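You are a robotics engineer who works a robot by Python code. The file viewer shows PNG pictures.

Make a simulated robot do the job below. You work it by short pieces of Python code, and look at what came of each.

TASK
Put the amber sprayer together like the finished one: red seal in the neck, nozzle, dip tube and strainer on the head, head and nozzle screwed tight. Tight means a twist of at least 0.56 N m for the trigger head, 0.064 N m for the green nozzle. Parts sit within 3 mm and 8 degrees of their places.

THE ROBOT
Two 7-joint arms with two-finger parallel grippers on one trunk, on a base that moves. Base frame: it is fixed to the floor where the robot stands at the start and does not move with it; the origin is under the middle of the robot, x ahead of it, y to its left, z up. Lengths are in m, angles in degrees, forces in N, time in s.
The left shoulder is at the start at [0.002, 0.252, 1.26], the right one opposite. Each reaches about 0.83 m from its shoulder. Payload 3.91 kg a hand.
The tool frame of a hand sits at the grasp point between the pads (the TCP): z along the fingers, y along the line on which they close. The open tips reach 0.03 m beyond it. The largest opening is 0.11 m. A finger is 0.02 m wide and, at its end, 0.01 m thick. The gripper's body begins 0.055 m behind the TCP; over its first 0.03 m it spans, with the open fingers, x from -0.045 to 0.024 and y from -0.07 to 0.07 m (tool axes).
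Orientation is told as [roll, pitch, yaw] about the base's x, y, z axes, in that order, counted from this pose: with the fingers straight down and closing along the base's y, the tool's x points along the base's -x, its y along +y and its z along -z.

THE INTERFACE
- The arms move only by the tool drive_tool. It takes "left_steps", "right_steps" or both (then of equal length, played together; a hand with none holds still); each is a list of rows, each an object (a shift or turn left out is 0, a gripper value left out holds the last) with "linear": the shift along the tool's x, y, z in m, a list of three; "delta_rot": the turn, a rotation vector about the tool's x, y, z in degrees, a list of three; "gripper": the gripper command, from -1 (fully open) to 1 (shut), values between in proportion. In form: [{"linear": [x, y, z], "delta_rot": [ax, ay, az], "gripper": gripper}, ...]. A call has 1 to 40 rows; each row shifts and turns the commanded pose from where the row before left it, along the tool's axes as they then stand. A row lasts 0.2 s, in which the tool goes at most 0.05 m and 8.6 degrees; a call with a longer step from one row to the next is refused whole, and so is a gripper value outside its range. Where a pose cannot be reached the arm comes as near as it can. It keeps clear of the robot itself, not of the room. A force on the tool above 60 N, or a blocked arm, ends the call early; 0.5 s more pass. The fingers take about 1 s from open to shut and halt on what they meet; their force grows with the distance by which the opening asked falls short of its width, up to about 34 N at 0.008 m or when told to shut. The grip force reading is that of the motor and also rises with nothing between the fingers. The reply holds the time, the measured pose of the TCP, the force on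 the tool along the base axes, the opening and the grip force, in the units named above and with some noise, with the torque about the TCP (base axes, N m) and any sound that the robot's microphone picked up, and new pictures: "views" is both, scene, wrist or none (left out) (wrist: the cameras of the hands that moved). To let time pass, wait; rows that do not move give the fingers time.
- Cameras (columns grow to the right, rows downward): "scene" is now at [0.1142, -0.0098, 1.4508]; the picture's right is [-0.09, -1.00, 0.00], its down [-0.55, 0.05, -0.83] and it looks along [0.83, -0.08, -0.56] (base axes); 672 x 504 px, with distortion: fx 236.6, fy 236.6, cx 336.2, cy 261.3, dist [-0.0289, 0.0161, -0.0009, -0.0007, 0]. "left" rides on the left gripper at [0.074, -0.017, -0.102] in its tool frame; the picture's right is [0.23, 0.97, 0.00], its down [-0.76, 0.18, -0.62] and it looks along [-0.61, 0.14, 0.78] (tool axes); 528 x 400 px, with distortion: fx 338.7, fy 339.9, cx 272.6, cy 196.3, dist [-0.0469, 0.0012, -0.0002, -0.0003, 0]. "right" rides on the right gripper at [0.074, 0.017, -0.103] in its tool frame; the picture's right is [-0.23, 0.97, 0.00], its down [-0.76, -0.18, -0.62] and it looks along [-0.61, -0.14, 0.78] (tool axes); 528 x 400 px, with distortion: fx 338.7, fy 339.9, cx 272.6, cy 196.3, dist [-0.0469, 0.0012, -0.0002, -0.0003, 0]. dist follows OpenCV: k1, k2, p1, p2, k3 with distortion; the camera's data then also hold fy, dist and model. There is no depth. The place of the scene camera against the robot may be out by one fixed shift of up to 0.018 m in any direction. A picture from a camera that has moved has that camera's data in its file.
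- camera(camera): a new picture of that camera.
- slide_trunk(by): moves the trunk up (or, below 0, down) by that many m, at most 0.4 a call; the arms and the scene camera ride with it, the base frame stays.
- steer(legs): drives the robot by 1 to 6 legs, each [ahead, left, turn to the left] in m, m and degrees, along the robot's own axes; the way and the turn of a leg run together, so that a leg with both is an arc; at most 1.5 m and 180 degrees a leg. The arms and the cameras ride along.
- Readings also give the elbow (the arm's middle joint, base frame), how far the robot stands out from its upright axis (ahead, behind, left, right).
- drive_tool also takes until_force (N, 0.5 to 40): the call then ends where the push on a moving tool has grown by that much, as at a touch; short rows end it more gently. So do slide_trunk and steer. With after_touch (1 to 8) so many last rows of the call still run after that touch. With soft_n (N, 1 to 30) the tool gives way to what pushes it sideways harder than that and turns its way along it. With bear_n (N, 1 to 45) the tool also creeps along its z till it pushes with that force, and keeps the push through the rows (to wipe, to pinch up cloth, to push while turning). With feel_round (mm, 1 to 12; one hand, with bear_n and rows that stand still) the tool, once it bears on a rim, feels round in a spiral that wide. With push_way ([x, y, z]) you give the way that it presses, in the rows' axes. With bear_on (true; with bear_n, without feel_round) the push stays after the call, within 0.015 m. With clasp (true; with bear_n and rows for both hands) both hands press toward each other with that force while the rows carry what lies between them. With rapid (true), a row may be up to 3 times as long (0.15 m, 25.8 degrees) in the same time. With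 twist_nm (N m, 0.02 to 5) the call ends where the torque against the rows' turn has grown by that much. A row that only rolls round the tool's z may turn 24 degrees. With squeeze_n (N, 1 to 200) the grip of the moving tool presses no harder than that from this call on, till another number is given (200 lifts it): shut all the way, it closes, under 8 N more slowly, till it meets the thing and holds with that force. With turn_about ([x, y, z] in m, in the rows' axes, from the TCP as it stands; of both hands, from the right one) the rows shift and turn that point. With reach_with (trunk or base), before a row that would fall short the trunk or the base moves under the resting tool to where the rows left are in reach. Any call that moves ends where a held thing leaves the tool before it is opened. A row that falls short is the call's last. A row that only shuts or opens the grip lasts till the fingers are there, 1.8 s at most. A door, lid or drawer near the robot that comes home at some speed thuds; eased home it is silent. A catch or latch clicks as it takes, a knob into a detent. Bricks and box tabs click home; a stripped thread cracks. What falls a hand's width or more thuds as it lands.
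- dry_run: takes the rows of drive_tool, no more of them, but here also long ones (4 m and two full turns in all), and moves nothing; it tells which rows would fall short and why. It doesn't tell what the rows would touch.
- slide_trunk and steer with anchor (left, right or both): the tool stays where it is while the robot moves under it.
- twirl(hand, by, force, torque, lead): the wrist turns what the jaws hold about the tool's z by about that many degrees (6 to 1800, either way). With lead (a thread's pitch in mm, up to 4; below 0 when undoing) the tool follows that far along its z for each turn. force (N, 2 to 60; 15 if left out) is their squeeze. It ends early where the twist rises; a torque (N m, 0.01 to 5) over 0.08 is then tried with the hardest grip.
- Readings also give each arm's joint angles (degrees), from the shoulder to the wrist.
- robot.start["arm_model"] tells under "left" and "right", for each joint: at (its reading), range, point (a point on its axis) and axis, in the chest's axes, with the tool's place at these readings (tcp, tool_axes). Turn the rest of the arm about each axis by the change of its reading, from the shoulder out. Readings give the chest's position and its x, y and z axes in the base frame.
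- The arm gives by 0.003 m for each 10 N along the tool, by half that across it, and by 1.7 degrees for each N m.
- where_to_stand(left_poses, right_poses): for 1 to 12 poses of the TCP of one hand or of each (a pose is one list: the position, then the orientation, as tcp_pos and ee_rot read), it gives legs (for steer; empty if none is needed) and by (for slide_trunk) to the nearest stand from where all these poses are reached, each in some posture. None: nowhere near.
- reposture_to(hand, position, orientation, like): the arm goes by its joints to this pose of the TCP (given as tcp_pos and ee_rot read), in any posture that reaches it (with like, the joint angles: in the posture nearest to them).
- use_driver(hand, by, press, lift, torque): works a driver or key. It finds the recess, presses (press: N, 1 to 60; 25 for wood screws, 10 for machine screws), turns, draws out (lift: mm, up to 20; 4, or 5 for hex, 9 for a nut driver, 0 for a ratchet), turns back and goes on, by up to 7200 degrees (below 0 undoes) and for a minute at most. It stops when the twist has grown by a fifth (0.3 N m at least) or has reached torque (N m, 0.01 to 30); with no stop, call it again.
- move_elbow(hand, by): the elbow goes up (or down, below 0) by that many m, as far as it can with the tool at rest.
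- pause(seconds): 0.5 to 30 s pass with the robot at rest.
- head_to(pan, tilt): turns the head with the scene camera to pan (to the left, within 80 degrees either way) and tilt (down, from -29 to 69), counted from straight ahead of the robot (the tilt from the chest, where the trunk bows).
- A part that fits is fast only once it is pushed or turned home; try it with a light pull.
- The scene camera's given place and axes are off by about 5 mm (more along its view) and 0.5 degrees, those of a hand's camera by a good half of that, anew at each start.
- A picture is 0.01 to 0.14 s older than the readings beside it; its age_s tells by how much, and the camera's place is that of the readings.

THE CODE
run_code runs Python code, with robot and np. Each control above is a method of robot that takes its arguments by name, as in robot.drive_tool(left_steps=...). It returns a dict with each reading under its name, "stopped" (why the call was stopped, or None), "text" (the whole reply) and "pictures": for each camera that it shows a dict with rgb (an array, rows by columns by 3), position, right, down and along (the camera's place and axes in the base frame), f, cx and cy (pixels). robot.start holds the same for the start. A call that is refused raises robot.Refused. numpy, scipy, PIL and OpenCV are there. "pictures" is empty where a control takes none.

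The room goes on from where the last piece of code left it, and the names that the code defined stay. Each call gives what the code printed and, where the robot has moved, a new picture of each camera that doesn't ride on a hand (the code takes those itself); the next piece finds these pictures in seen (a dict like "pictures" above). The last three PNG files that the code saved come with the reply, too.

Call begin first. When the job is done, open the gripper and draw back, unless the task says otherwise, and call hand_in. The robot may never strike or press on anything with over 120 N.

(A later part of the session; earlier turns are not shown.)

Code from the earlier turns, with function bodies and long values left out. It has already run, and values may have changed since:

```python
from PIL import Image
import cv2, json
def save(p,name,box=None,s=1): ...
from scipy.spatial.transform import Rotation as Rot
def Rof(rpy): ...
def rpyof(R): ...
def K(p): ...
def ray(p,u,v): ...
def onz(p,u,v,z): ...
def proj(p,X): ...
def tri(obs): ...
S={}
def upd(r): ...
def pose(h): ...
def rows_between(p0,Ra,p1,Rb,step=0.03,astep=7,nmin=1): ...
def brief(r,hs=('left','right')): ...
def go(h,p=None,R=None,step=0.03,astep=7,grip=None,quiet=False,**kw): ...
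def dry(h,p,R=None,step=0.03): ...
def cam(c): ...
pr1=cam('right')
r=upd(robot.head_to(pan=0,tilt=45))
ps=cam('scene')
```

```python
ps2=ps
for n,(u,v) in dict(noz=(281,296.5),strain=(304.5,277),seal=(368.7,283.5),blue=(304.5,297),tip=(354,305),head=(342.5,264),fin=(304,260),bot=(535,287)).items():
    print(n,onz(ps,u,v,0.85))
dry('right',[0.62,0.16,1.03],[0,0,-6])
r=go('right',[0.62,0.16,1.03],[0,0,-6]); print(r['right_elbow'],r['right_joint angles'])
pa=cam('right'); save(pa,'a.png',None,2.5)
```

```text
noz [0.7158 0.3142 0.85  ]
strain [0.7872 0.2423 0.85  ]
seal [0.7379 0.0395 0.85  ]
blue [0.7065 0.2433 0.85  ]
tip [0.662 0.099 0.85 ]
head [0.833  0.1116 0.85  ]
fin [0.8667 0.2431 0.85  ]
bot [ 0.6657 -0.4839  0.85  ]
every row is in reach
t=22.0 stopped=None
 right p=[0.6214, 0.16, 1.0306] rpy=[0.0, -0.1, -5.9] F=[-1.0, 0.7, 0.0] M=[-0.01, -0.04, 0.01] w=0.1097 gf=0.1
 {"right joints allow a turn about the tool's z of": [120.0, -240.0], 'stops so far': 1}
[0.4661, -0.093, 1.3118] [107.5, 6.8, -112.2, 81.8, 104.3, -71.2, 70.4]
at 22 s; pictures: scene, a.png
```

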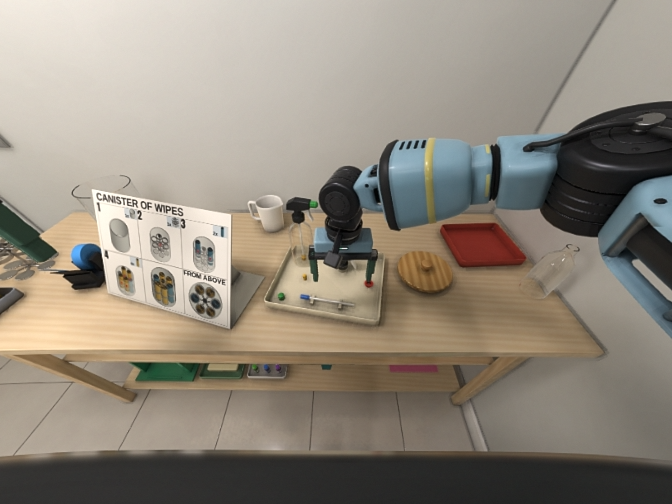

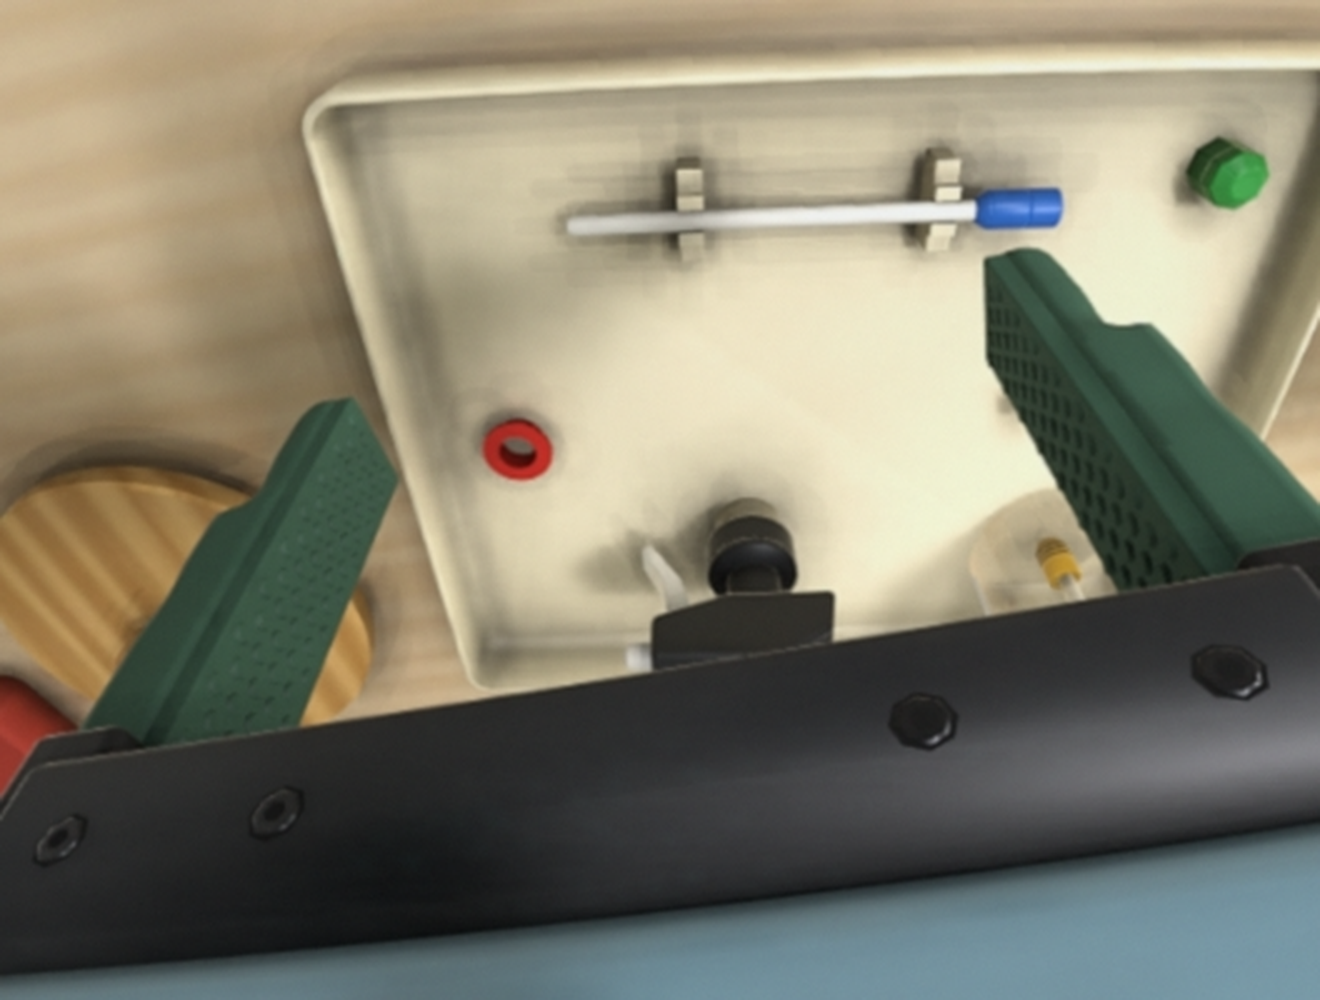

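```python
r=go('right',[0.66,0.24,0.96],[0,0,-6],quiet=True)
pb=cam('right'); save(pb,'a.png',None,2.5)
r=go('right',[0.69,0.15,0.95],[0,-40,-6]);print(r['right_elbow'],r['right_joint angles'])
pc=cam('right'); save(pc,'b.png',None,2.5)
```

```text
t=25.5 stopped=None
 right p=[0.6902, 0.1499, 0.9502] rpy=[-0.1, -40.0, -6.3] F=[-0.5, -0.4, 0.1] M=[-0.04, -0.03, 0.02] w=0.1097 gf=0.1
 {"right joints allow a turn about the tool's z of": [130.0, -290.0], 'stops so far': 1}
[0.473, -0.0721, 1.2716] [101.4, 2.7, -126.0, 87.4, 49.4, -58.3, 108.8]
at 25 s; pictures: scene, a.png, b.png
```

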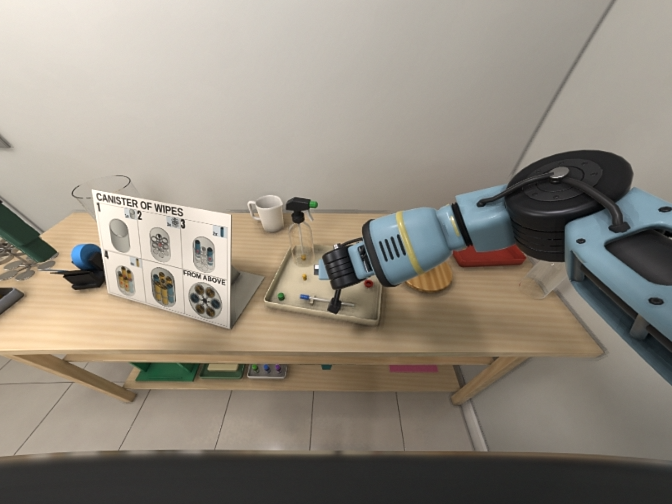

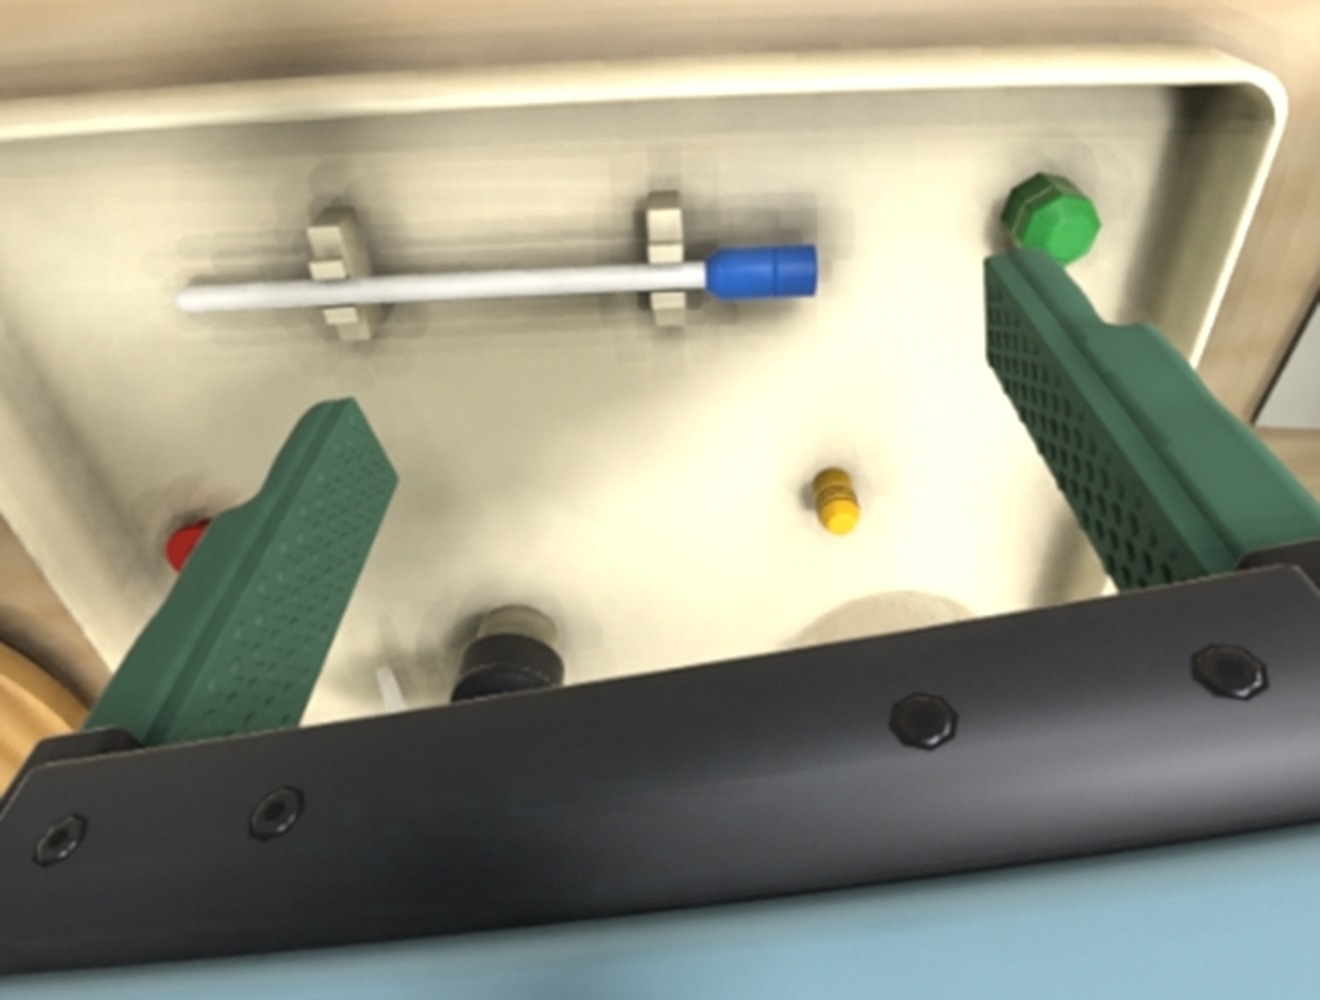

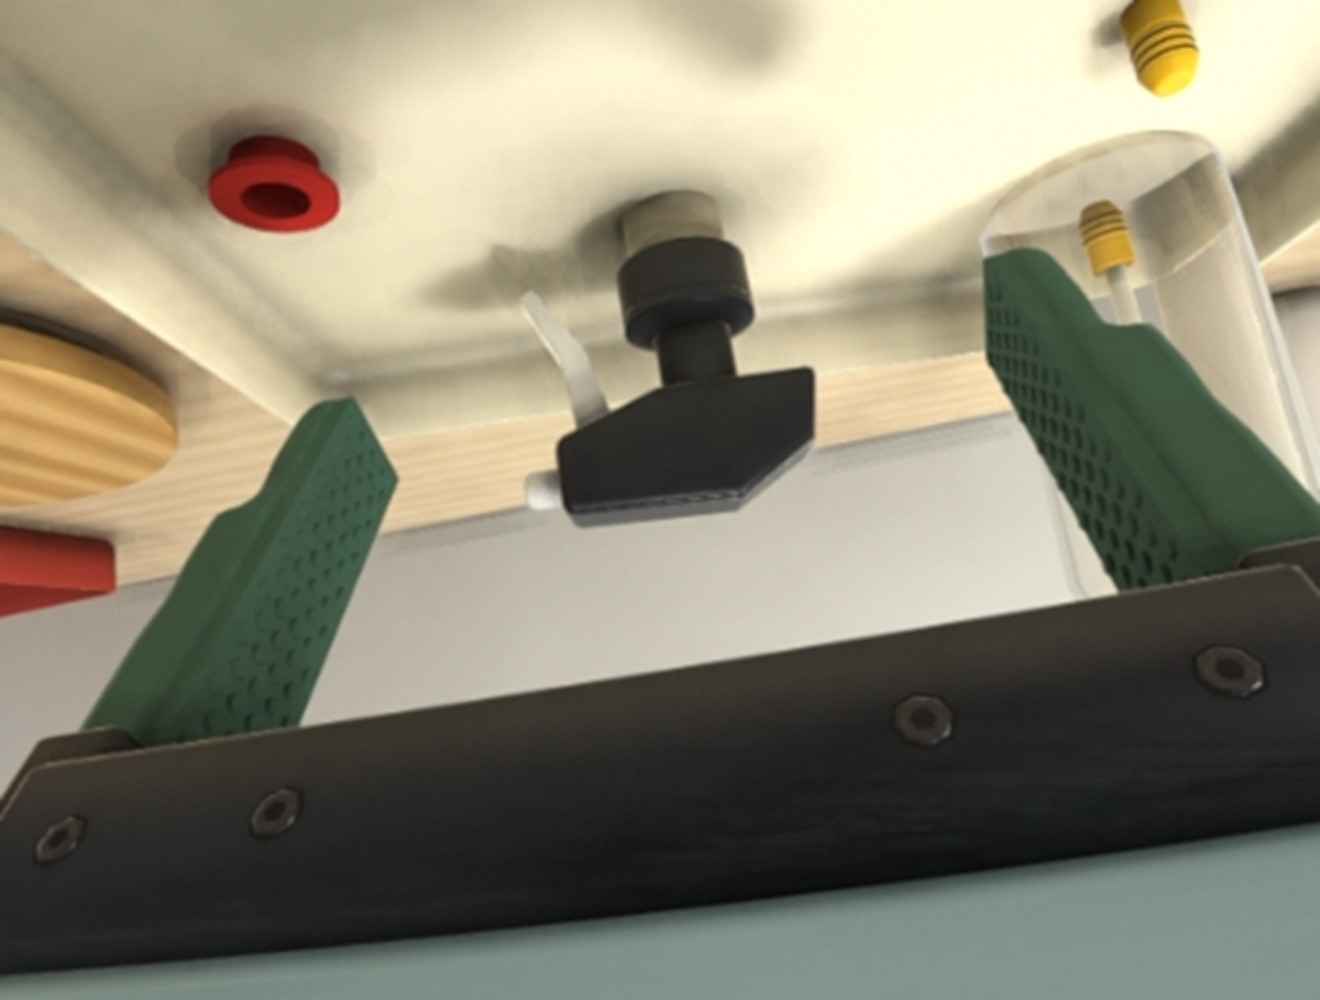

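```python
r=go('right',[0.73,0.235,1.06],[0,-55,-6]);print(r['right_elbow'],r['right_joint angles'])
pd=cam('right'); 
def saver(p,name,box=None,s=1):
    im=Image.fromarray(p['rgb'])
    if box: im=im.crop(box)
    im=im.resize((int(im.width*s),int(im.height*s)),Image.LANCZOS).rotate(180); im.save(name)
save(pd,'a.png',None,2.5)
r=go('right',[0.73,0.235,0.99],[0,-55,-6],quiet=True)
pe=cam('right'); save(pe,'b.png',None,2.5)
```

```text
t=26.9 stopped=None
 right p=[0.7291, 0.237, 1.0602] rpy=[-0.1, -54.7, -5.6] F=[0.0, 0.0, -0.7] M=[-0.02, -0.04, -0.01] w=0.1097 gf=0.1
 {"right joints allow a turn about the tool's z of": [120.0, -60.0], 'stops so far': 1}
[0.4695, -0.0032, 1.3089] [107.9, -8.9, -120.6, 78.2, 47.9, -65.6, 108.5]
at 29 s; pictures: scene, a.png, b.png
```

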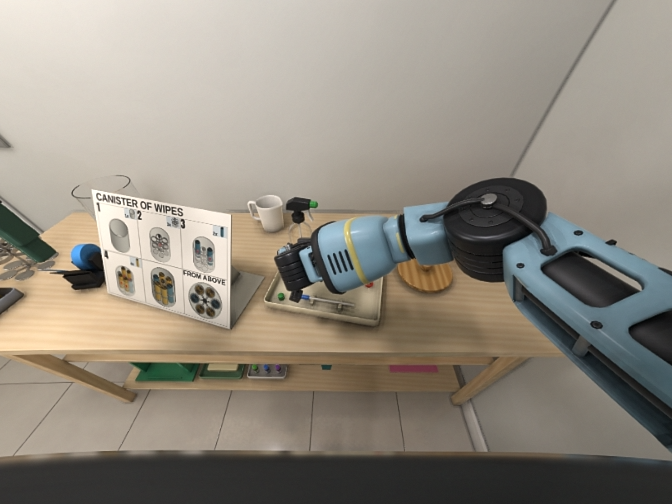

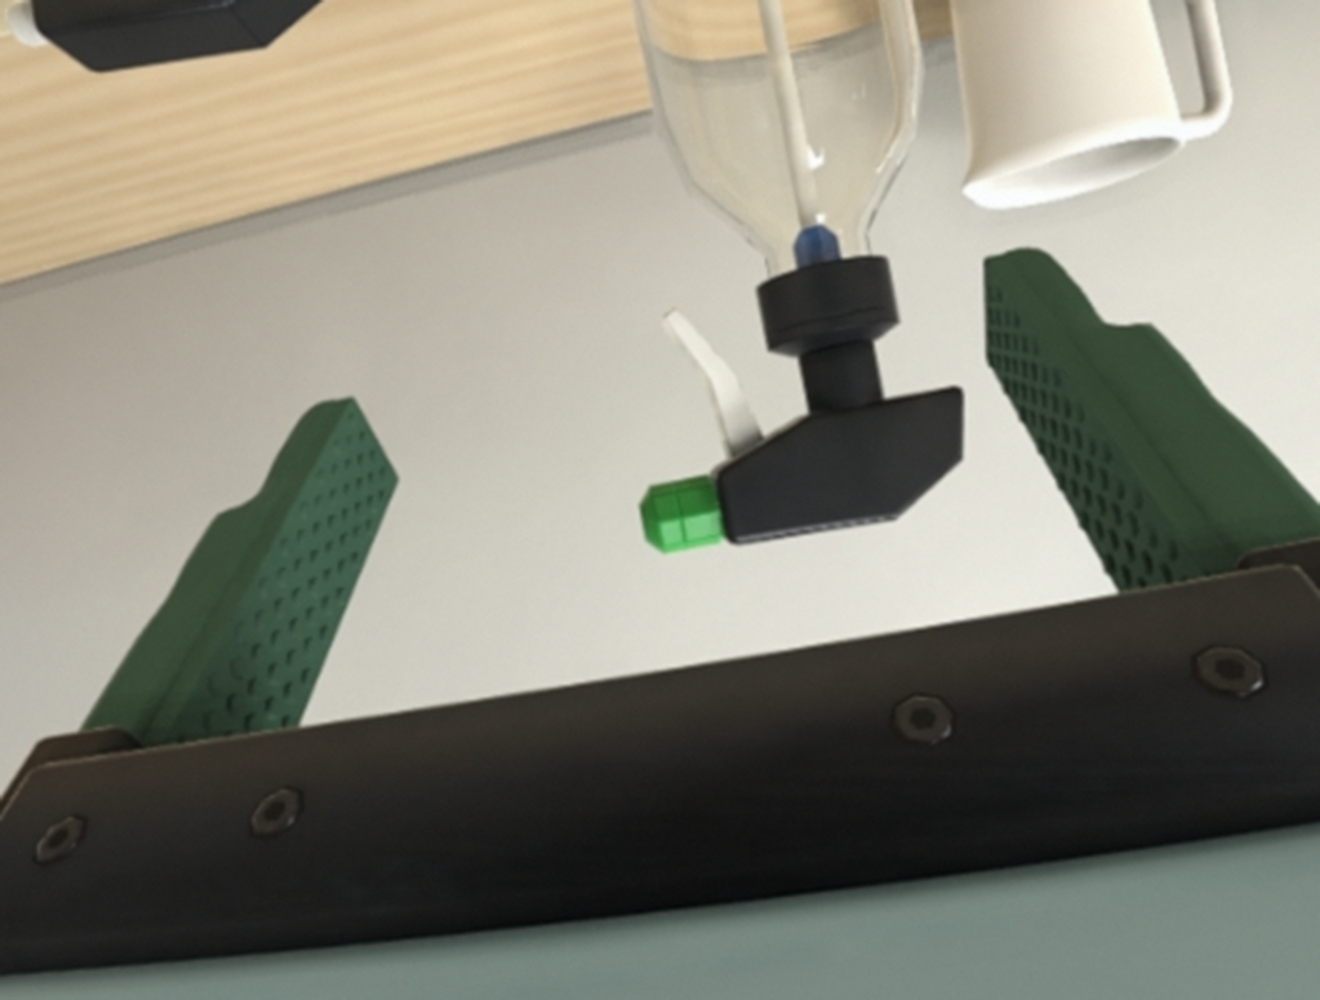

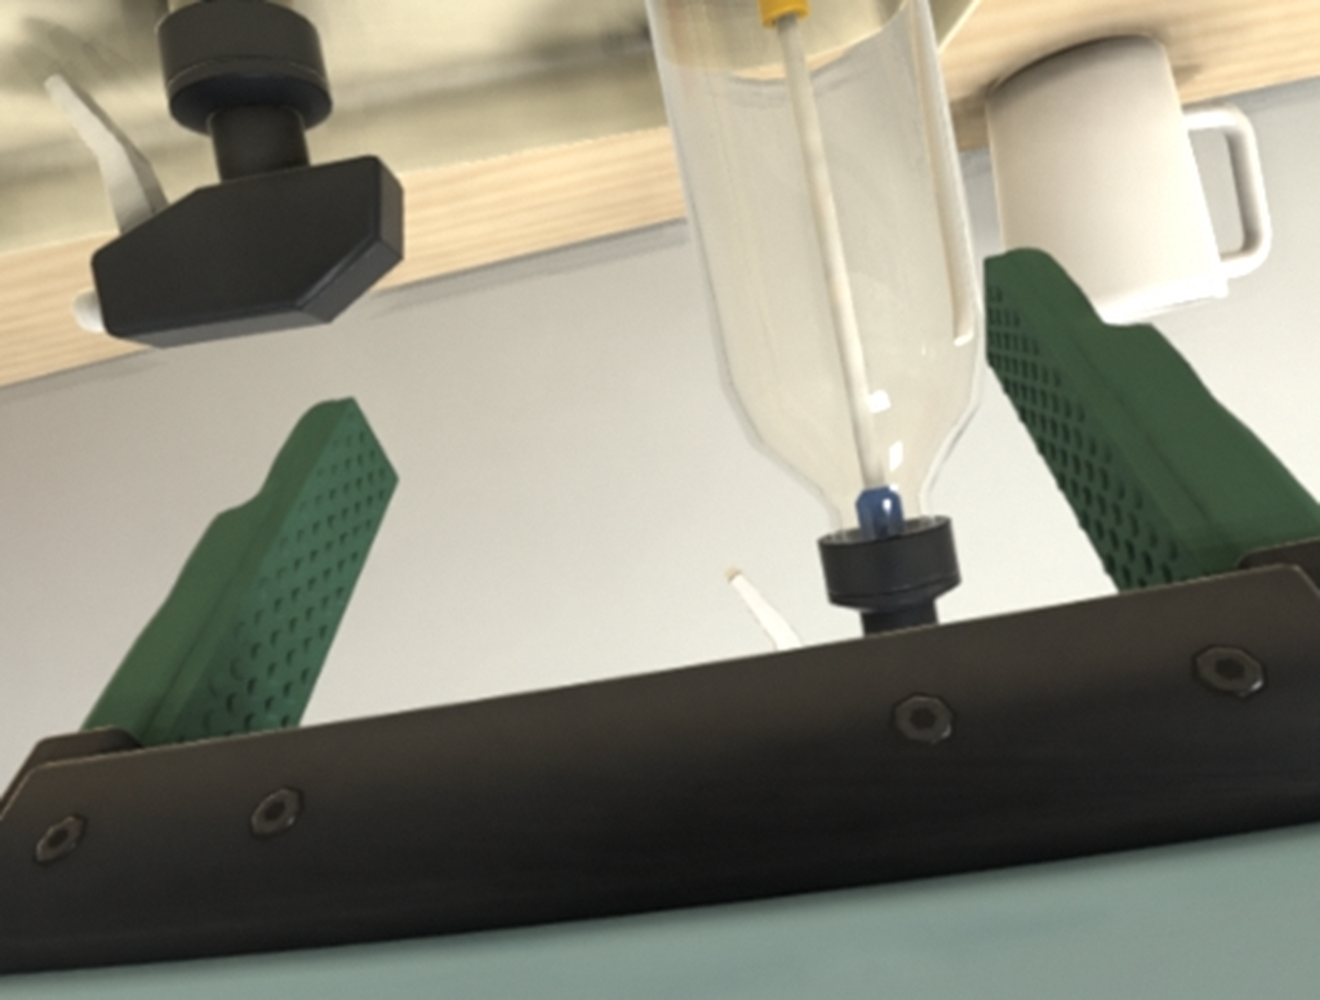

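```python
def q(p,u,v,s=2.5,box=(0,0)): return (p,(u+.5)/s-.5+box[0],(v+.5)/s-.5+box[1])
G={}
for n,o in dict(
 h_rb=[q(pc,810,368),q(pe,376,157)],h_rt=[q(pc,812,440),q(pe,380,232)],h_tr=[q(pc,740,493),q(pe,298,304)],h_tf=[q(pc,568,512),q(pe,108,336)],h_fb=[q(pc,560,440),q(pe,93,258)],
 trig=[q(pc,528,295),q(pe,52,78),q(pa,648,548)],
 seal=[q(pa,518,451),q(pc,274,196)],strain=[q(pb,840,520),q(pc,1165,85)],tip=[q(pa,568,227),q(pb,178,298)],blue1=[q(pa,1062,207),q(pb,817,270)],blue0=[q(pa,976,210),q(pb,705,274)],
 noz=[q(pa,1232,176),q(pb,1060,225)],
 f_trig=[q(pd,670,313),q(pe,733,572)],f_blue0=[q(pd,815,226),q(pe,876,488)],f_str=[q(pc,1112,268),q(pe,786,16)],
 rest1=[q(pa,688,170),q(pb,325,228)]).items():
    X,e=tri(o);G[n]=X;print(n,X,e)
print(np.linalg.norm(G['tip']-G['blue1']),np.linalg.norm(G['blue0']-G['blue1']))
```

```text
h_rb [0.784  0.1656 0.9085] [0.0008, 0.0008]
h_rt [0.7842 0.1628 0.9263] [0.0003, 0.0003]
h_tr [0.776  0.1435 0.9386] [0.0006, 0.0006]
h_tf [0.7614 0.1032 0.9379] [0.0008, 0.0008]
h_fb [0.7612 0.1034 0.9198] [0.0011, 0.0011]
trig [0.7655 0.0979 0.8765] [0.0007, 0.0007, 0.0012]
seal [0.7122 0.0632 0.8639] [0.0008, 0.0008]
strain [0.7583 0.2561 0.8711] [0.0004, 0.0004]
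tip [0.6326 0.1214 0.8756] [0.0, 0.0]
blue1 [0.6745 0.268  0.8793] [0.0004, 0.0004]
blue0 [0.6684 0.2432 0.8764] [0.0004, 0.0004]
noz [0.6892 0.3269 0.8638] [0.0007, 0.0007]
f_trig [0.8304 0.2189 1.0231] [0.001, 0.001]
f_blue0 [0.8385 0.2601 1.0078] [0.0008, 0.0008]
f_str [0.8471 0.2596 0.8771] [0.0004, 0.0004]
rest1 [0.6309 0.1618 0.869 ] [0.0006, 0.0006]
0.15246268635712196 0.02574506677026577
at 29 s; pictures: none, as the robot has not moved
```

```python
from PIL import ImageDraw
def ortho(p,O,ex,ey,xr,yr,name=None,ppm=8,grid=10):
    O=np.array(O,float);ex=np.array(ex,float);ey=np.array(ey,float)
    xs=np.arange(xr[0],xr[1],1/ppm);ys=np.arange(yr[1],yr[0],-1/ppm)
    XX,YY=np.meshgrid(xs,ys)
    P=O+XX[...,None]*ex/1000+YY[...,None]*ey/1000
    X=P-p['position'];x=(X@p['right'])/(X@p['along']);y=(X@p['down'])/(X@p['along'])
    k1,k2,p1,p2,k3=p['dist'];r2=x*x+y*y;f=1+k1*r2+k2*r2*r2+k3*r2**3
    xd=x*f+2*p1*x*y+p2*(r2+2*x*x);yd=y*f+p1*(r2+2*y*y)+2*p2*x*y
    im=cv2.remap(p['rgb'],(p['f']*xd+p['cx']).astype('f4'),(p['fy']*yd+p['cy']).astype('f4'),cv2.INTER_CUBIC)
    im=Image.fromarray(im);d=ImageDraw.Draw(im,'RGBA')
    if grid:
        for g in range(int(np.ceil(xr[0]/grid))*grid,int(xr[1])+1,grid):
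            u=(g-xr[0])*ppm;d.line([u,0,u,im.height],fill=(0,160,255,200 if g==0 else 70));d.text((u+2,2),str(g),fill=(255,0,255,255))
        for g in range(int(np.ceil(yr[0]/grid))*grid,int(yr[1])+1,grid):
            v=(yr[1]-g)*ppm;d.line([0,v,im.width,v],fill=(0,160,255,200 if g==0 else 70));d.text((2,v+1),str(g),fill=(255,0,255,255))
    if name: im.save(name)
    return im
def cat(ims,name):
    W=sum(i.width for i in ims)+4*(len(ims)-1);H=max(i.height for i in ims)
    o=Image.new('RGB',(W,H));x=0
    for i in ims:o.paste(i,(x,0));x+=i.width+4
    o.save(name)
Z=np.array([0,0,1.])
def unit(v): v=np.array(v,float);return v/np.linalg.norm(v)
def side(p,O,xr,yr,**k):
    d=np.array(O)-p['position'];d[2]=0;d=unit(d)
    return ortho(p,O,np.cross(d,Z),Z,xr,yr,**k)
print(tri([q(pc,685,290),q(pe,246,62),q(pa,752,548)]))
cat([side(pd,[0.839,0.260,0.85],(-45,75),(120,240),ppm=6),side(pe,[0.839,0.260,0.85],(-45,75),(0,200),ppm=5)],'a.png')
cat([side(pc,[0.785,0.134,0.85],(-45,65),(-10,100),ppm=6),side(pe,[0.785,0.134,0.85],(-45,65),(-10,100),ppm=6)],'b.png')
cat([side(pc,G['seal']*[1,1,0]+[0,0,.85],(-25,25),(-15,35),ppm=10,grid=5),side(pc,G['strain']*[1,1,0]+[0,0,.85],(-25,25),(-15,35),ppm=10,grid=5),side(pc,[0.847,0.26,0.85],(-25,25),(-15,35),ppm=10,grid=5)],'c.png')
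```

```text
(array([0.7789, 0.1386, 0.8799]), [0.0013, 0.0013, 0.0011])
at 29 s; pictures: a.png, b.png, c.png
```

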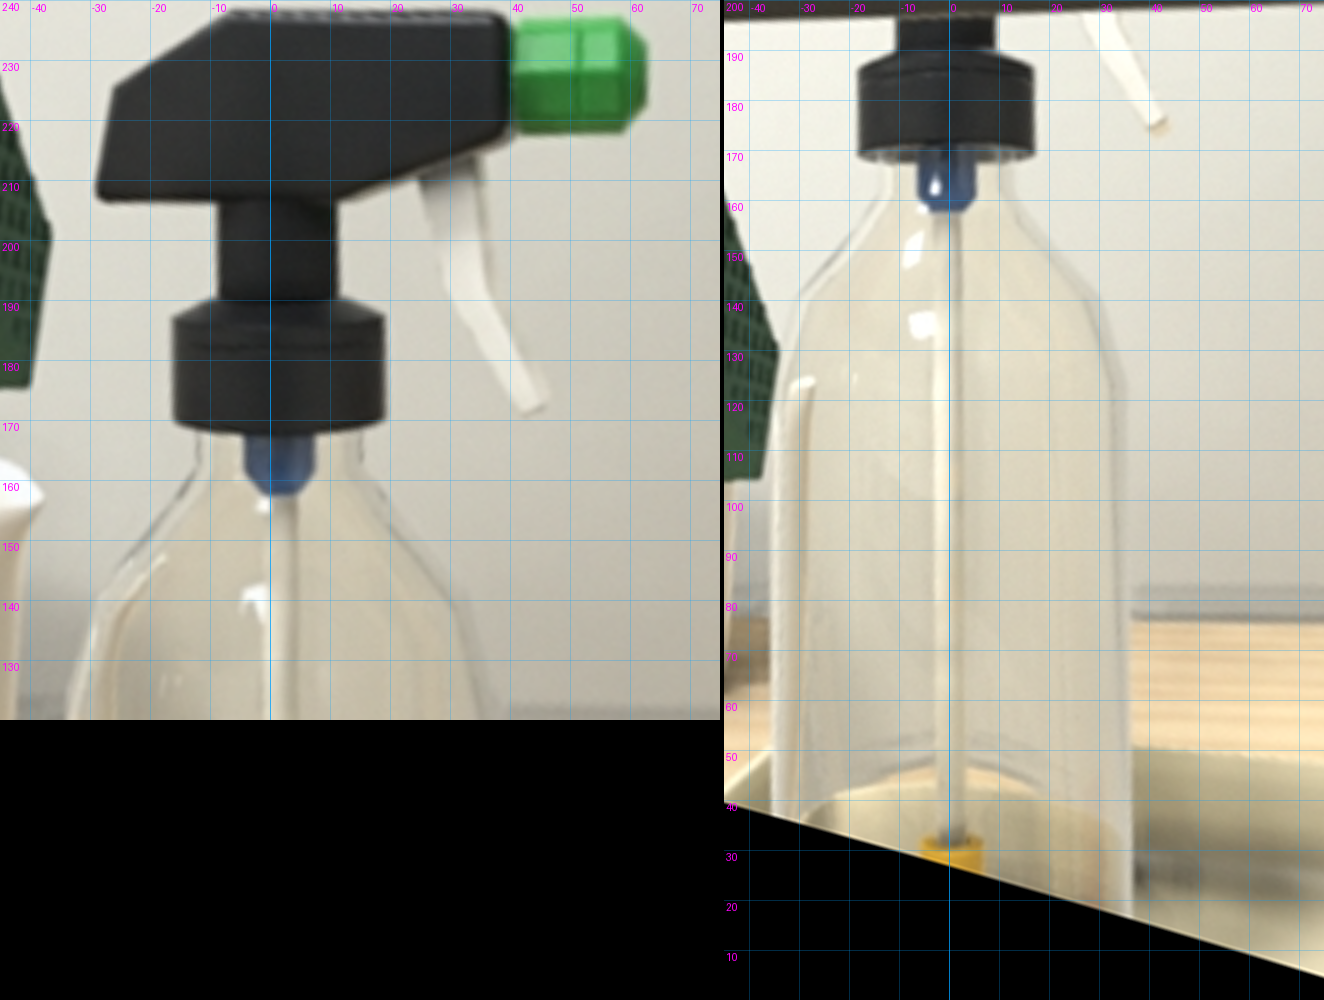

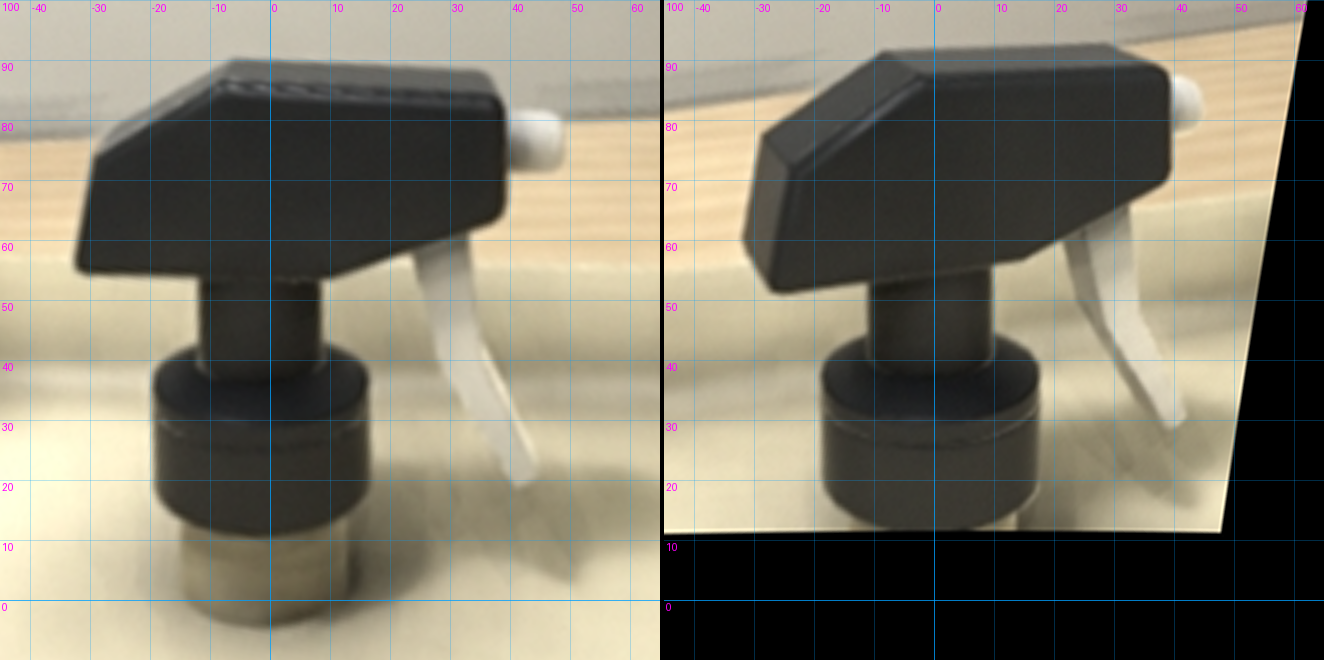

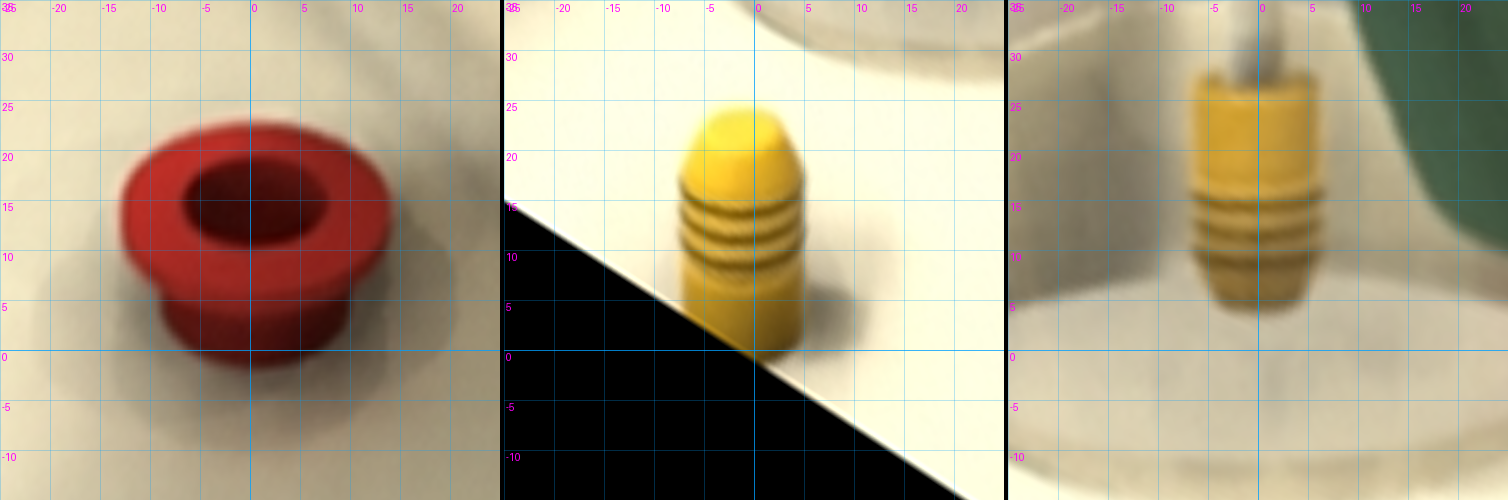

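```python
from scipy.optimize import least_squares
AM=robot.start['arm_model']
def chest():
    return np.array(S['chest position']),np.array(S['chest axes']).T
def fk(h,qq,ch=None):
    m=AM[h];R=np.eye(3);t=np.zeros(3);pts=[]
    for i in range(7):
        p=np.array(m['point'][i]);a=unit(m['axis'][i])
        pts.append(R@p+t)
        Ri=Rot.from_rotvec(a*np.radians(qq[i]-m['at'][i])).as_matrix()
        t=R@(p-Ri@p)+t;R=R@Ri
    c,C=ch or chest()
    TA=Rot.from_matrix(np.array(m['tool_axes']).T).as_matrix()
    return C@(R@np.array(m['tcp'])+t)+c, C@R@TA, [C@x+c for x in pts]
r=go('right',[0.62,0.16,1.05],[0,0,-6]);
for h in('left','right'):
    p,R,pts=fk(h,S[h+'_joint angles']);print(p,rpyof(R),pts[3],S[h+'_tcp_pos'],S[h+'_ee_rot'],S[h+'_elbow'])
print(S['chest axes'],S['chest position'])
for i in range(3):
    r=upd(robot.pause(seconds=0.5));p=cam('right');print(r['right_tcp_pos'],r['right_ee_rot'],p['position'],p['along'],p['age_s'])
print(robot.camera(camera='right').keys())
```

```text
t=30.9 stopped=None
 right p=[0.6193, 0.1584, 1.0491] rpy=[0.2, -0.1, -5.9] F=[-0.3, 0.7, -0.8] M=[-0.01, 0.0, 0.01] w=0.1097 gf=0.1
 {"right joints allow a turn about the tool's z of": [100.0, -240.0], 'stops so far': 1}
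[0.5286 0.6211 1.2371] [-0.0297 -0.0944 -6.0268] [0.2521 0.7554 1.3951] [0.5296, 0.6205, 1.2377] [0.0, 0.1, -5.9] [0.2523, 0.7552, 1.3962]
[0.6178 0.1592 1.0501] [ 0.1869  0.0012 -5.7662] [ 0.4676 -0.1072  1.286 ] [0.6193, 0.1584, 1.0491] [0.2, -0.1, -5.9] [0.4697, -0.1077, 1.2859]
[[0.9875, -0.1042, -0.118], [0.1049, 0.9945, 0.0], [0.1174, -0.0124, 0.993]] [0.1468, 0.2067, 1.2631]
[0.6194, 0.1583, 1.049] [0.2, -0.1, -5.9] [0.5473 0.1854 1.1518] [ 0.5908 -0.1997 -0.7817] 0.082
[0.6194, 0.1583, 1.0491] [0.2, -0.1, -5.9] [0.5473 0.1854 1.1519] [ 0.591  -0.1998 -0.7816] 0.093
[0.6194, 0.1583, 1.0491] [0.2, -0.1, -5.9] [0.5473 0.1854 1.1519] [ 0.591  -0.1998 -0.7815] 0.072
dict_keys(['stopped', 'text', 'taken', 'pictures'])
at 32 s; pictures: scene
```

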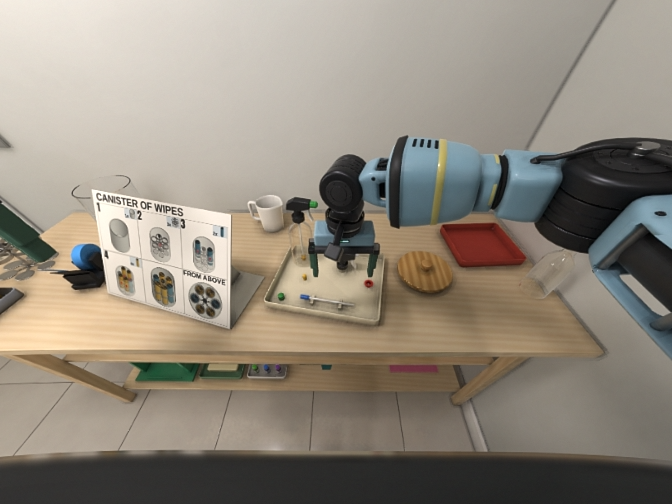

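```python
CAMT={}
def tool_cam(h):
    upd(robot.pause(seconds=0.5));p=cam(h);t,R=pose(h)
    return R.T@(p['position']-t), R.T@np.stack([p['right'],p['down'],p['along']],1)
CAMT['right']=tool_cam('right');CAMT['left']=tool_cam('left');print(CAMT)
def aim(h,T,rpy,d,uv=(272,130)):
    R=Rof(rpy) if np.shape(rpy)==(3,) else rpy
    c,C=CAMT[h];v=C@unit([(uv[0]-272.6)/338.7,(uv[1]-196.3)/339.9,1])
    return np.array(T)-R@(c+v*d),R
def shot(h,wait=0.5):
    upd(robot.pause(seconds=wait));p=cam(h);p['h']=h;return p
T=[0.705,0.26,0.865]
cal_r=[]
plan=[([0,0,-6],.26),([0,0,35],.27),([0,0,75],.28),([0,-20,60],.30),([0,-30,10],.27),([0,15,0],.24),([0,15,-45],.26),([0,10,-90],.27),([20,0,-30],.27),([-20,0,10],.27)]
for rpy,d in plan:
    p,R=aim('right',T,rpy,d);print(rpy,p,p-0.19*R[:,2],p+R@CAMT['right'][0])
```

```text
{'right': (array([ 0.0743,  0.0199, -0.1029]), array([[-0.2249, -0.7623, -0.607 ],
       [ 0.9744, -0.1754, -0.1407],
       [ 0.0008, -0.6231,  0.7821]])), 'left': (array([ 0.0742, -0.0168, -0.1014]), array([[ 0.226 , -0.7602, -0.6091],
       [ 0.9741,  0.1777,  0.1396],
       [ 0.0021, -0.625 ,  0.7806]]))}
[0, 0, -6] [0.6635 0.2721 0.9927] [0.6635 0.2721 1.1827] [0.5917 0.2997 1.0956]
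[0, 0, 35] [0.6614 0.2402 1.0016] [0.6614 0.2402 1.1916] [0.5891 0.2139 1.1045]
[0, 0, 75] [0.6822 0.2128 1.0105] [0.6822 0.2128 1.2005] [0.6437 0.1461 1.1133]
[0, -20, 60] [0.6383 0.1684 0.9977] [0.6058 0.1121 1.1762] [0.5685 0.0874 1.0689]
[0, -30, 10] [0.5961 0.2497 0.9598] [0.5025 0.2332 1.1243] [0.4786 0.2492 1.0117]
[0, 15, 0] [0.7011 0.2656 0.9799] [0.7502 0.2656 1.1635] [0.6559 0.2855 1.0985]
[0, 15, -45] [0.7048 0.2711 0.9994] [0.7395 0.2364 1.1829] [0.6869 0.3171 1.118 ]
[0, 10, -90] [0.7138 0.2826 1.0077] [0.7138 0.2496 1.1948] [0.7337 0.3379 1.1219]
[20, 0, -30] [0.645  0.2502 0.9964] [0.6125 0.1939 1.1749] [0.5724 0.2731 1.0998]
[-20, 0, 10] [0.6491 0.306  0.9904] [0.6378 0.37   1.1689] [0.5666 0.3461 1.0802]
at 33 s; pictures: scene
```

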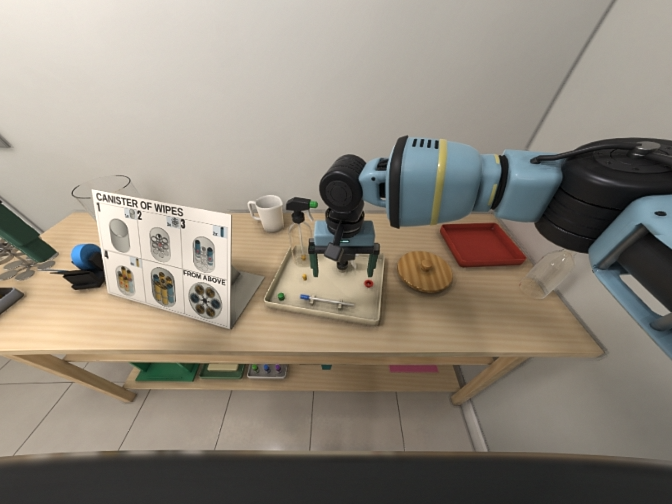

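```python
p00=robot.start['pictures']['scene']
print('sign top right',tri([(p00,180,238),(ps2,231,214)]),'bottom right',tri([(p00,172,338),(ps2,230,328)]))
print('bottle neck',tri([(ps2,572,247),(seen['scene'],572,247)] ) if False else '')
T=[0.695,0.245,0.865]
plan=[([0,0,-6],.26),([0,0,35],.27),([0,0,75],.28),([0,-20,60],.30),([0,-30,10],.29),([0,8,0],.24),([0,8,-45],.26),([0,0,-80],.27),([20,0,-30],.27),([-10,0,10],.27)]
cal_r=[]
for rpy,d in plan:
    p,R=aim('right',T,rpy,d)
    r=go('right',p,R,quiet=True)
    print(rpy,r['stopped'],np.array(r['right_tcp_pos'])-p,r['right_elbow'])
    if r['stopped']: break
    cal_r.append(shot('right'))
def mosaic(ps,name,nc=4,s=0.75):
    w,h=int(528*s),int(400*s);nr=(len(ps)+nc-1)//nc
    o=Image.new('RGB',(w*nc,h*nr))
    for i,p in enumerate(ps): o.paste(Image.fromarray(p['rgb'] if isinstance(p,dict) else p).resize((w,h)),(w*(i%nc),h*(i//nc)))
    o.save(name)
mosaic(cal_r,'a.png')
```

```text
sign top right (array([0.747 , 0.3818, 1.1313]), [0.0021, 0.0021]) bottom right (array([0.6104, 0.4372, 0.8715]), [0.0006, 0.0006])
bottle neck 
[0, 0, -6] None [-0.0006  0.0002 -0.0001] [0.4711, 0.019, 1.2361]
[0, 0, 35] None [ 0.0008  0.0002 -0.0006] [0.4726, -0.0221, 1.2463]
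[0, 0, 75] None [0.0008 0.0011 0.0018] [0.4756, -0.0312, 1.2477]
[0, -20, 60] None [-0.001  -0.0002 -0.0007] [0.4482, -0.1684, 1.2316]
[0, -30, 10] None [-0.0022 -0.0007 -0.0005] [0.4676, -0.0848, 1.1943]
[0, 8, 0] None [-0.0054 -0.001   0.0004] [0.457, 0.0516, 1.2053]
[0, 8, -45] None [-0.0127 -0.0178 -0.0173] [0.457, 0.0516, 1.2053]
[0, 0, -80] None [-0.025  -0.0431 -0.0215] [0.457, 0.0516, 1.2053]
[20, 0, -30] None [ 0.0006 -0.      0.    ] [0.4594, -0.0975, 1.1836]
[-10, 0, 10] None [ 0.0003 -0.0002  0.0005] [0.4543, 0.0556, 1.2236]
at 53 s; pictures: scene, a.png
```

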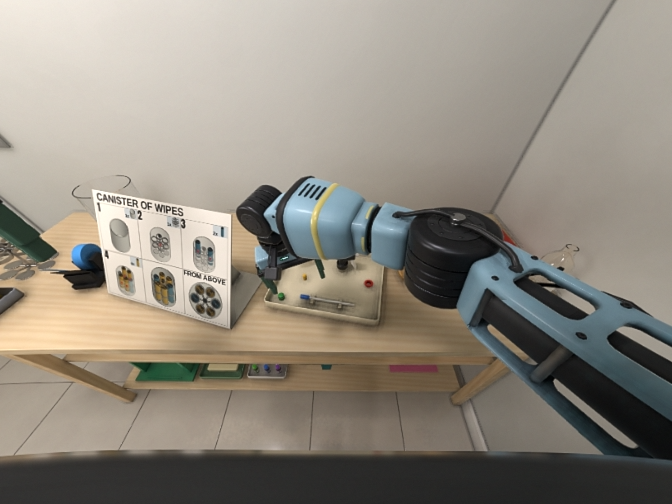

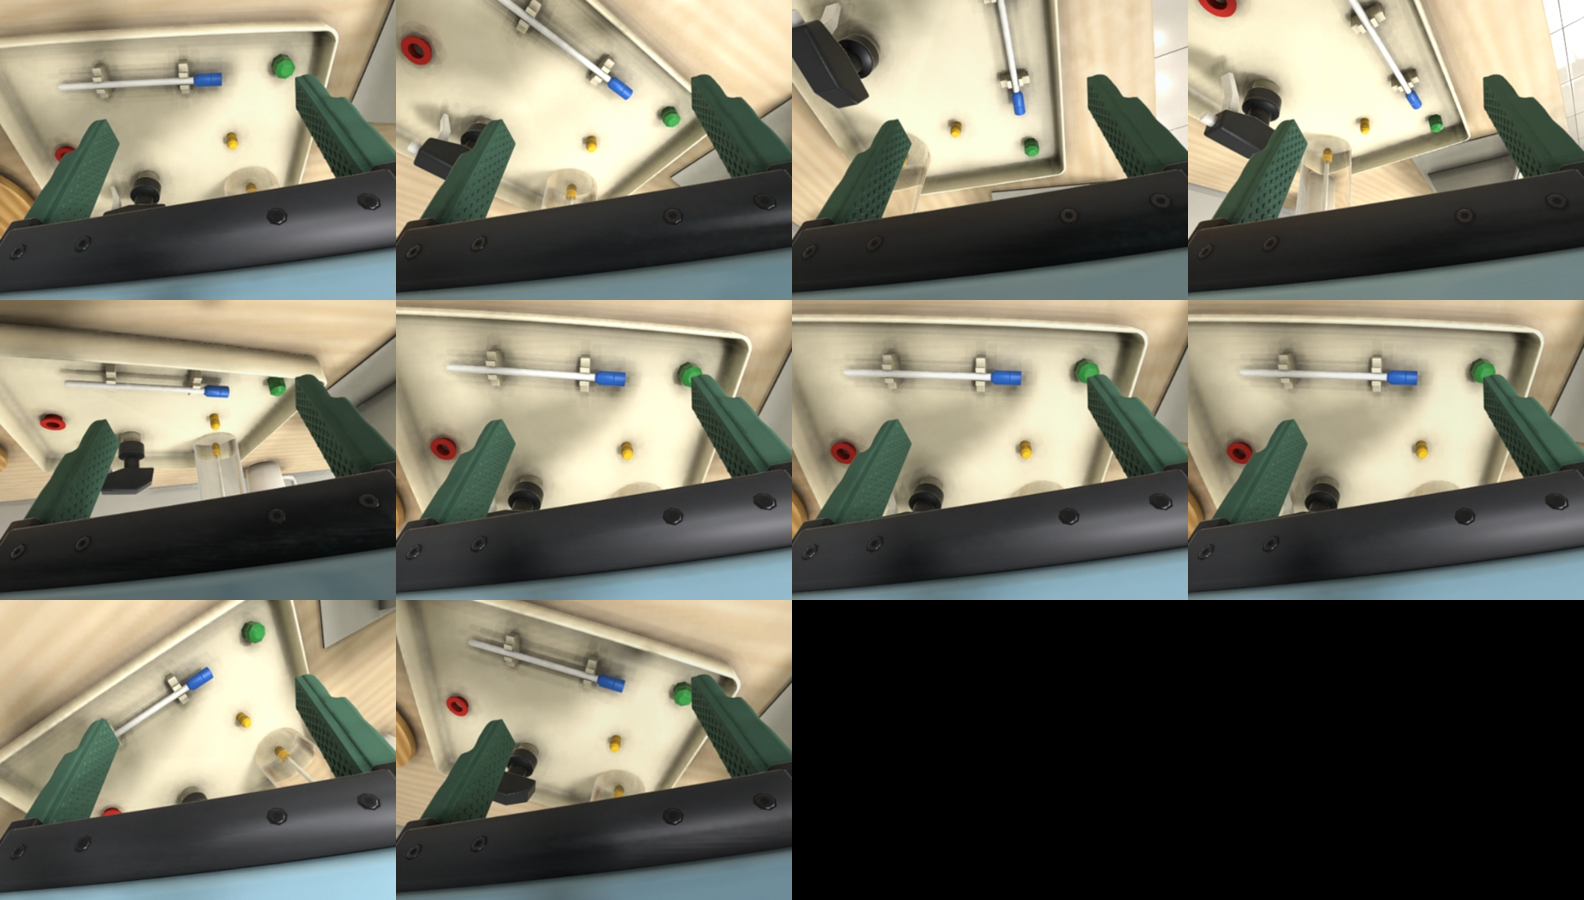

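```python
def mask(rgb,kind):
    f=rgb.astype(float);R_,G_,B_=f[...,0],f[...,1],f[...,2]
    hsv=cv2.cvtColor(rgb,cv2.COLOR_RGB2HSV).astype(float);H,Sa,V=hsv[...,0]*2,hsv[...,1]/255,hsv[...,2]
    if kind=='red': return ((H<20)|(H>340))&(Sa>0.5)&(V>25)
    if kind=='blue': return (H>195)&(H<250)&(Sa>0.35)&(V>40)
    if kind=='green': return (H>95)&(H<140)&(Sa>0.47)&(V>30)
    if kind=='yellow': return (H>30)&(H<65)&(Sa>0.55)&(V>50)
def blob(p,kind,X,rad=30):
    uv=proj(p,X)[0];m=mask(p['rgb'],kind).astype('u1')
    m=cv2.morphologyEx(m,cv2.MORPH_CLOSE,np.ones((3,3),'u1'))
    n,l,st,c=cv2.connectedComponentsWithStats(m)
    best=None
    for i in range(1,n):
        d=np.linalg.norm(c[i]-uv)
        if st[i,4]>25 and d<rad and(best is None or d<best[0]):best=(d,i)
    if best is None: return None
    mm=(l==best[1]).astype('u1');cs,_=cv2.findContours(mm,cv2.RETR_EXTERNAL,cv2.CHAIN_APPROX_NONE)
    hull=cv2.convexHull(cs[0]);M=cv2.moments(hull)
    return np.array([M['m10']/M['m00'],M['m01']/M['m00']]),hull
P0=dict(red=[0.712,0.063,0.859],blue=[0.6714,0.2556,0.877],green=[0.689,0.327,0.858],yellow=[0.758,0.256,0.861])
def collect(ps):
    obs=[];ims=[]
    for i,p in enumerate(ps):
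        im=p['rgb'].copy()
        for k in P0:
            b=blob(p,k,P0[k])
            if b is not None:
                obs.append((i,k,b[0]));cv2.polylines(im,[b[1]],True,(255,0,255),1)
        ims.append(im)
    return obs,ims
obs_r,ims=collect(cal_r);mosaic(ims,'a.png',s=0.9)
bad={(0,'red'),(3,'red'),(4,'green'),(4,'blue'),(5,'green'),(6,'green'),(7,'green'),(8,'red'),(9,'green')}
obs_r=[o for o in obs_r if (o[0],o[1]) not in bad and o[0]!=7]
def corr(p,x):
    C=np.stack([p['right'],p['down'],p['along']],1)
    C2=C@Rot.from_rotvec(np.radians(x[3:6])).as_matrix()
    o=dict(p);o['position']=p['position']+C@np.array(x[:3])/1000;o['right'],o['down'],o['along']=C2.T
    return o
ks=list(P0)
def res(x,ps,obs,prior=True):
    out=[]
    for i,k,uv in obs:
        j=ks.index(k);out+=list(proj(corr(ps[i],x[:6]),x[6+3*j:9+3*j]/1000)[0]-uv)
    if prior: out+=list(x[:3]/3*0.7)+list(x[3:6]/0.3*0.7)
    return np.array(out)
x0=np.r_[np.zeros(6),np.array([P0[k] for k in ks]).ravel()*1000]
s=least_squares(res,x0,args=(cal_r,obs_r))
print(s.x[:6],s.x[6:].reshape(4,3))
for o,e in zip(obs_r,s.fun.reshape(-1,2)): print(o[0],o[1],e.round(2))
```

```text
[ 1.1121 -3.0733 -0.5477 -0.1812  0.4361 -0.2132] [[712.9759  67.7281 863.7908]
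 [673.5459 259.005  873.4146]
 [688.8163 329.0132 863.7561]
 [755.9483 260.7043 863.8031]]
0 blue [ 1.1  -0.12]
0 green [ 0.69 -0.86]
0 yellow [ 0.9  -0.09]
1 red [-0.45 -0.08]
1 blue [-1.32  0.29]
1 green [-2.33 -0.4 ]
1 yellow [-1.03  0.42]
2 blue [ 1.16 -0.68]
2 green [-0.2   0.78]
2 yellow [ 0.46 -0.34]
3 blue [ 0.47 -0.07]
3 green [0.24 1.4 ]
3 yellow [ 0.69 -0.06]
4 red [-0.5   0.93]
4 yellow [-1.04  0.2 ]
5 red [ 0.91 -0.04]
5 blue [0.42 0.69]
5 yellow [0.3  0.52]
6 red [-0.84 -0.16]
6 blue [-1.83 -0.41]
6 yellow [-1.41 -0.09]
8 blue [0.46 0.14]
8 green [-0.62 -0.59]
8 yellow [ 0.67 -0.4 ]
9 red [ 1.31 -0.48]
9 blue [1.15 0.18]
9 yellow [ 0.98 -0.39]
at 53 s; pictures: a.png
```

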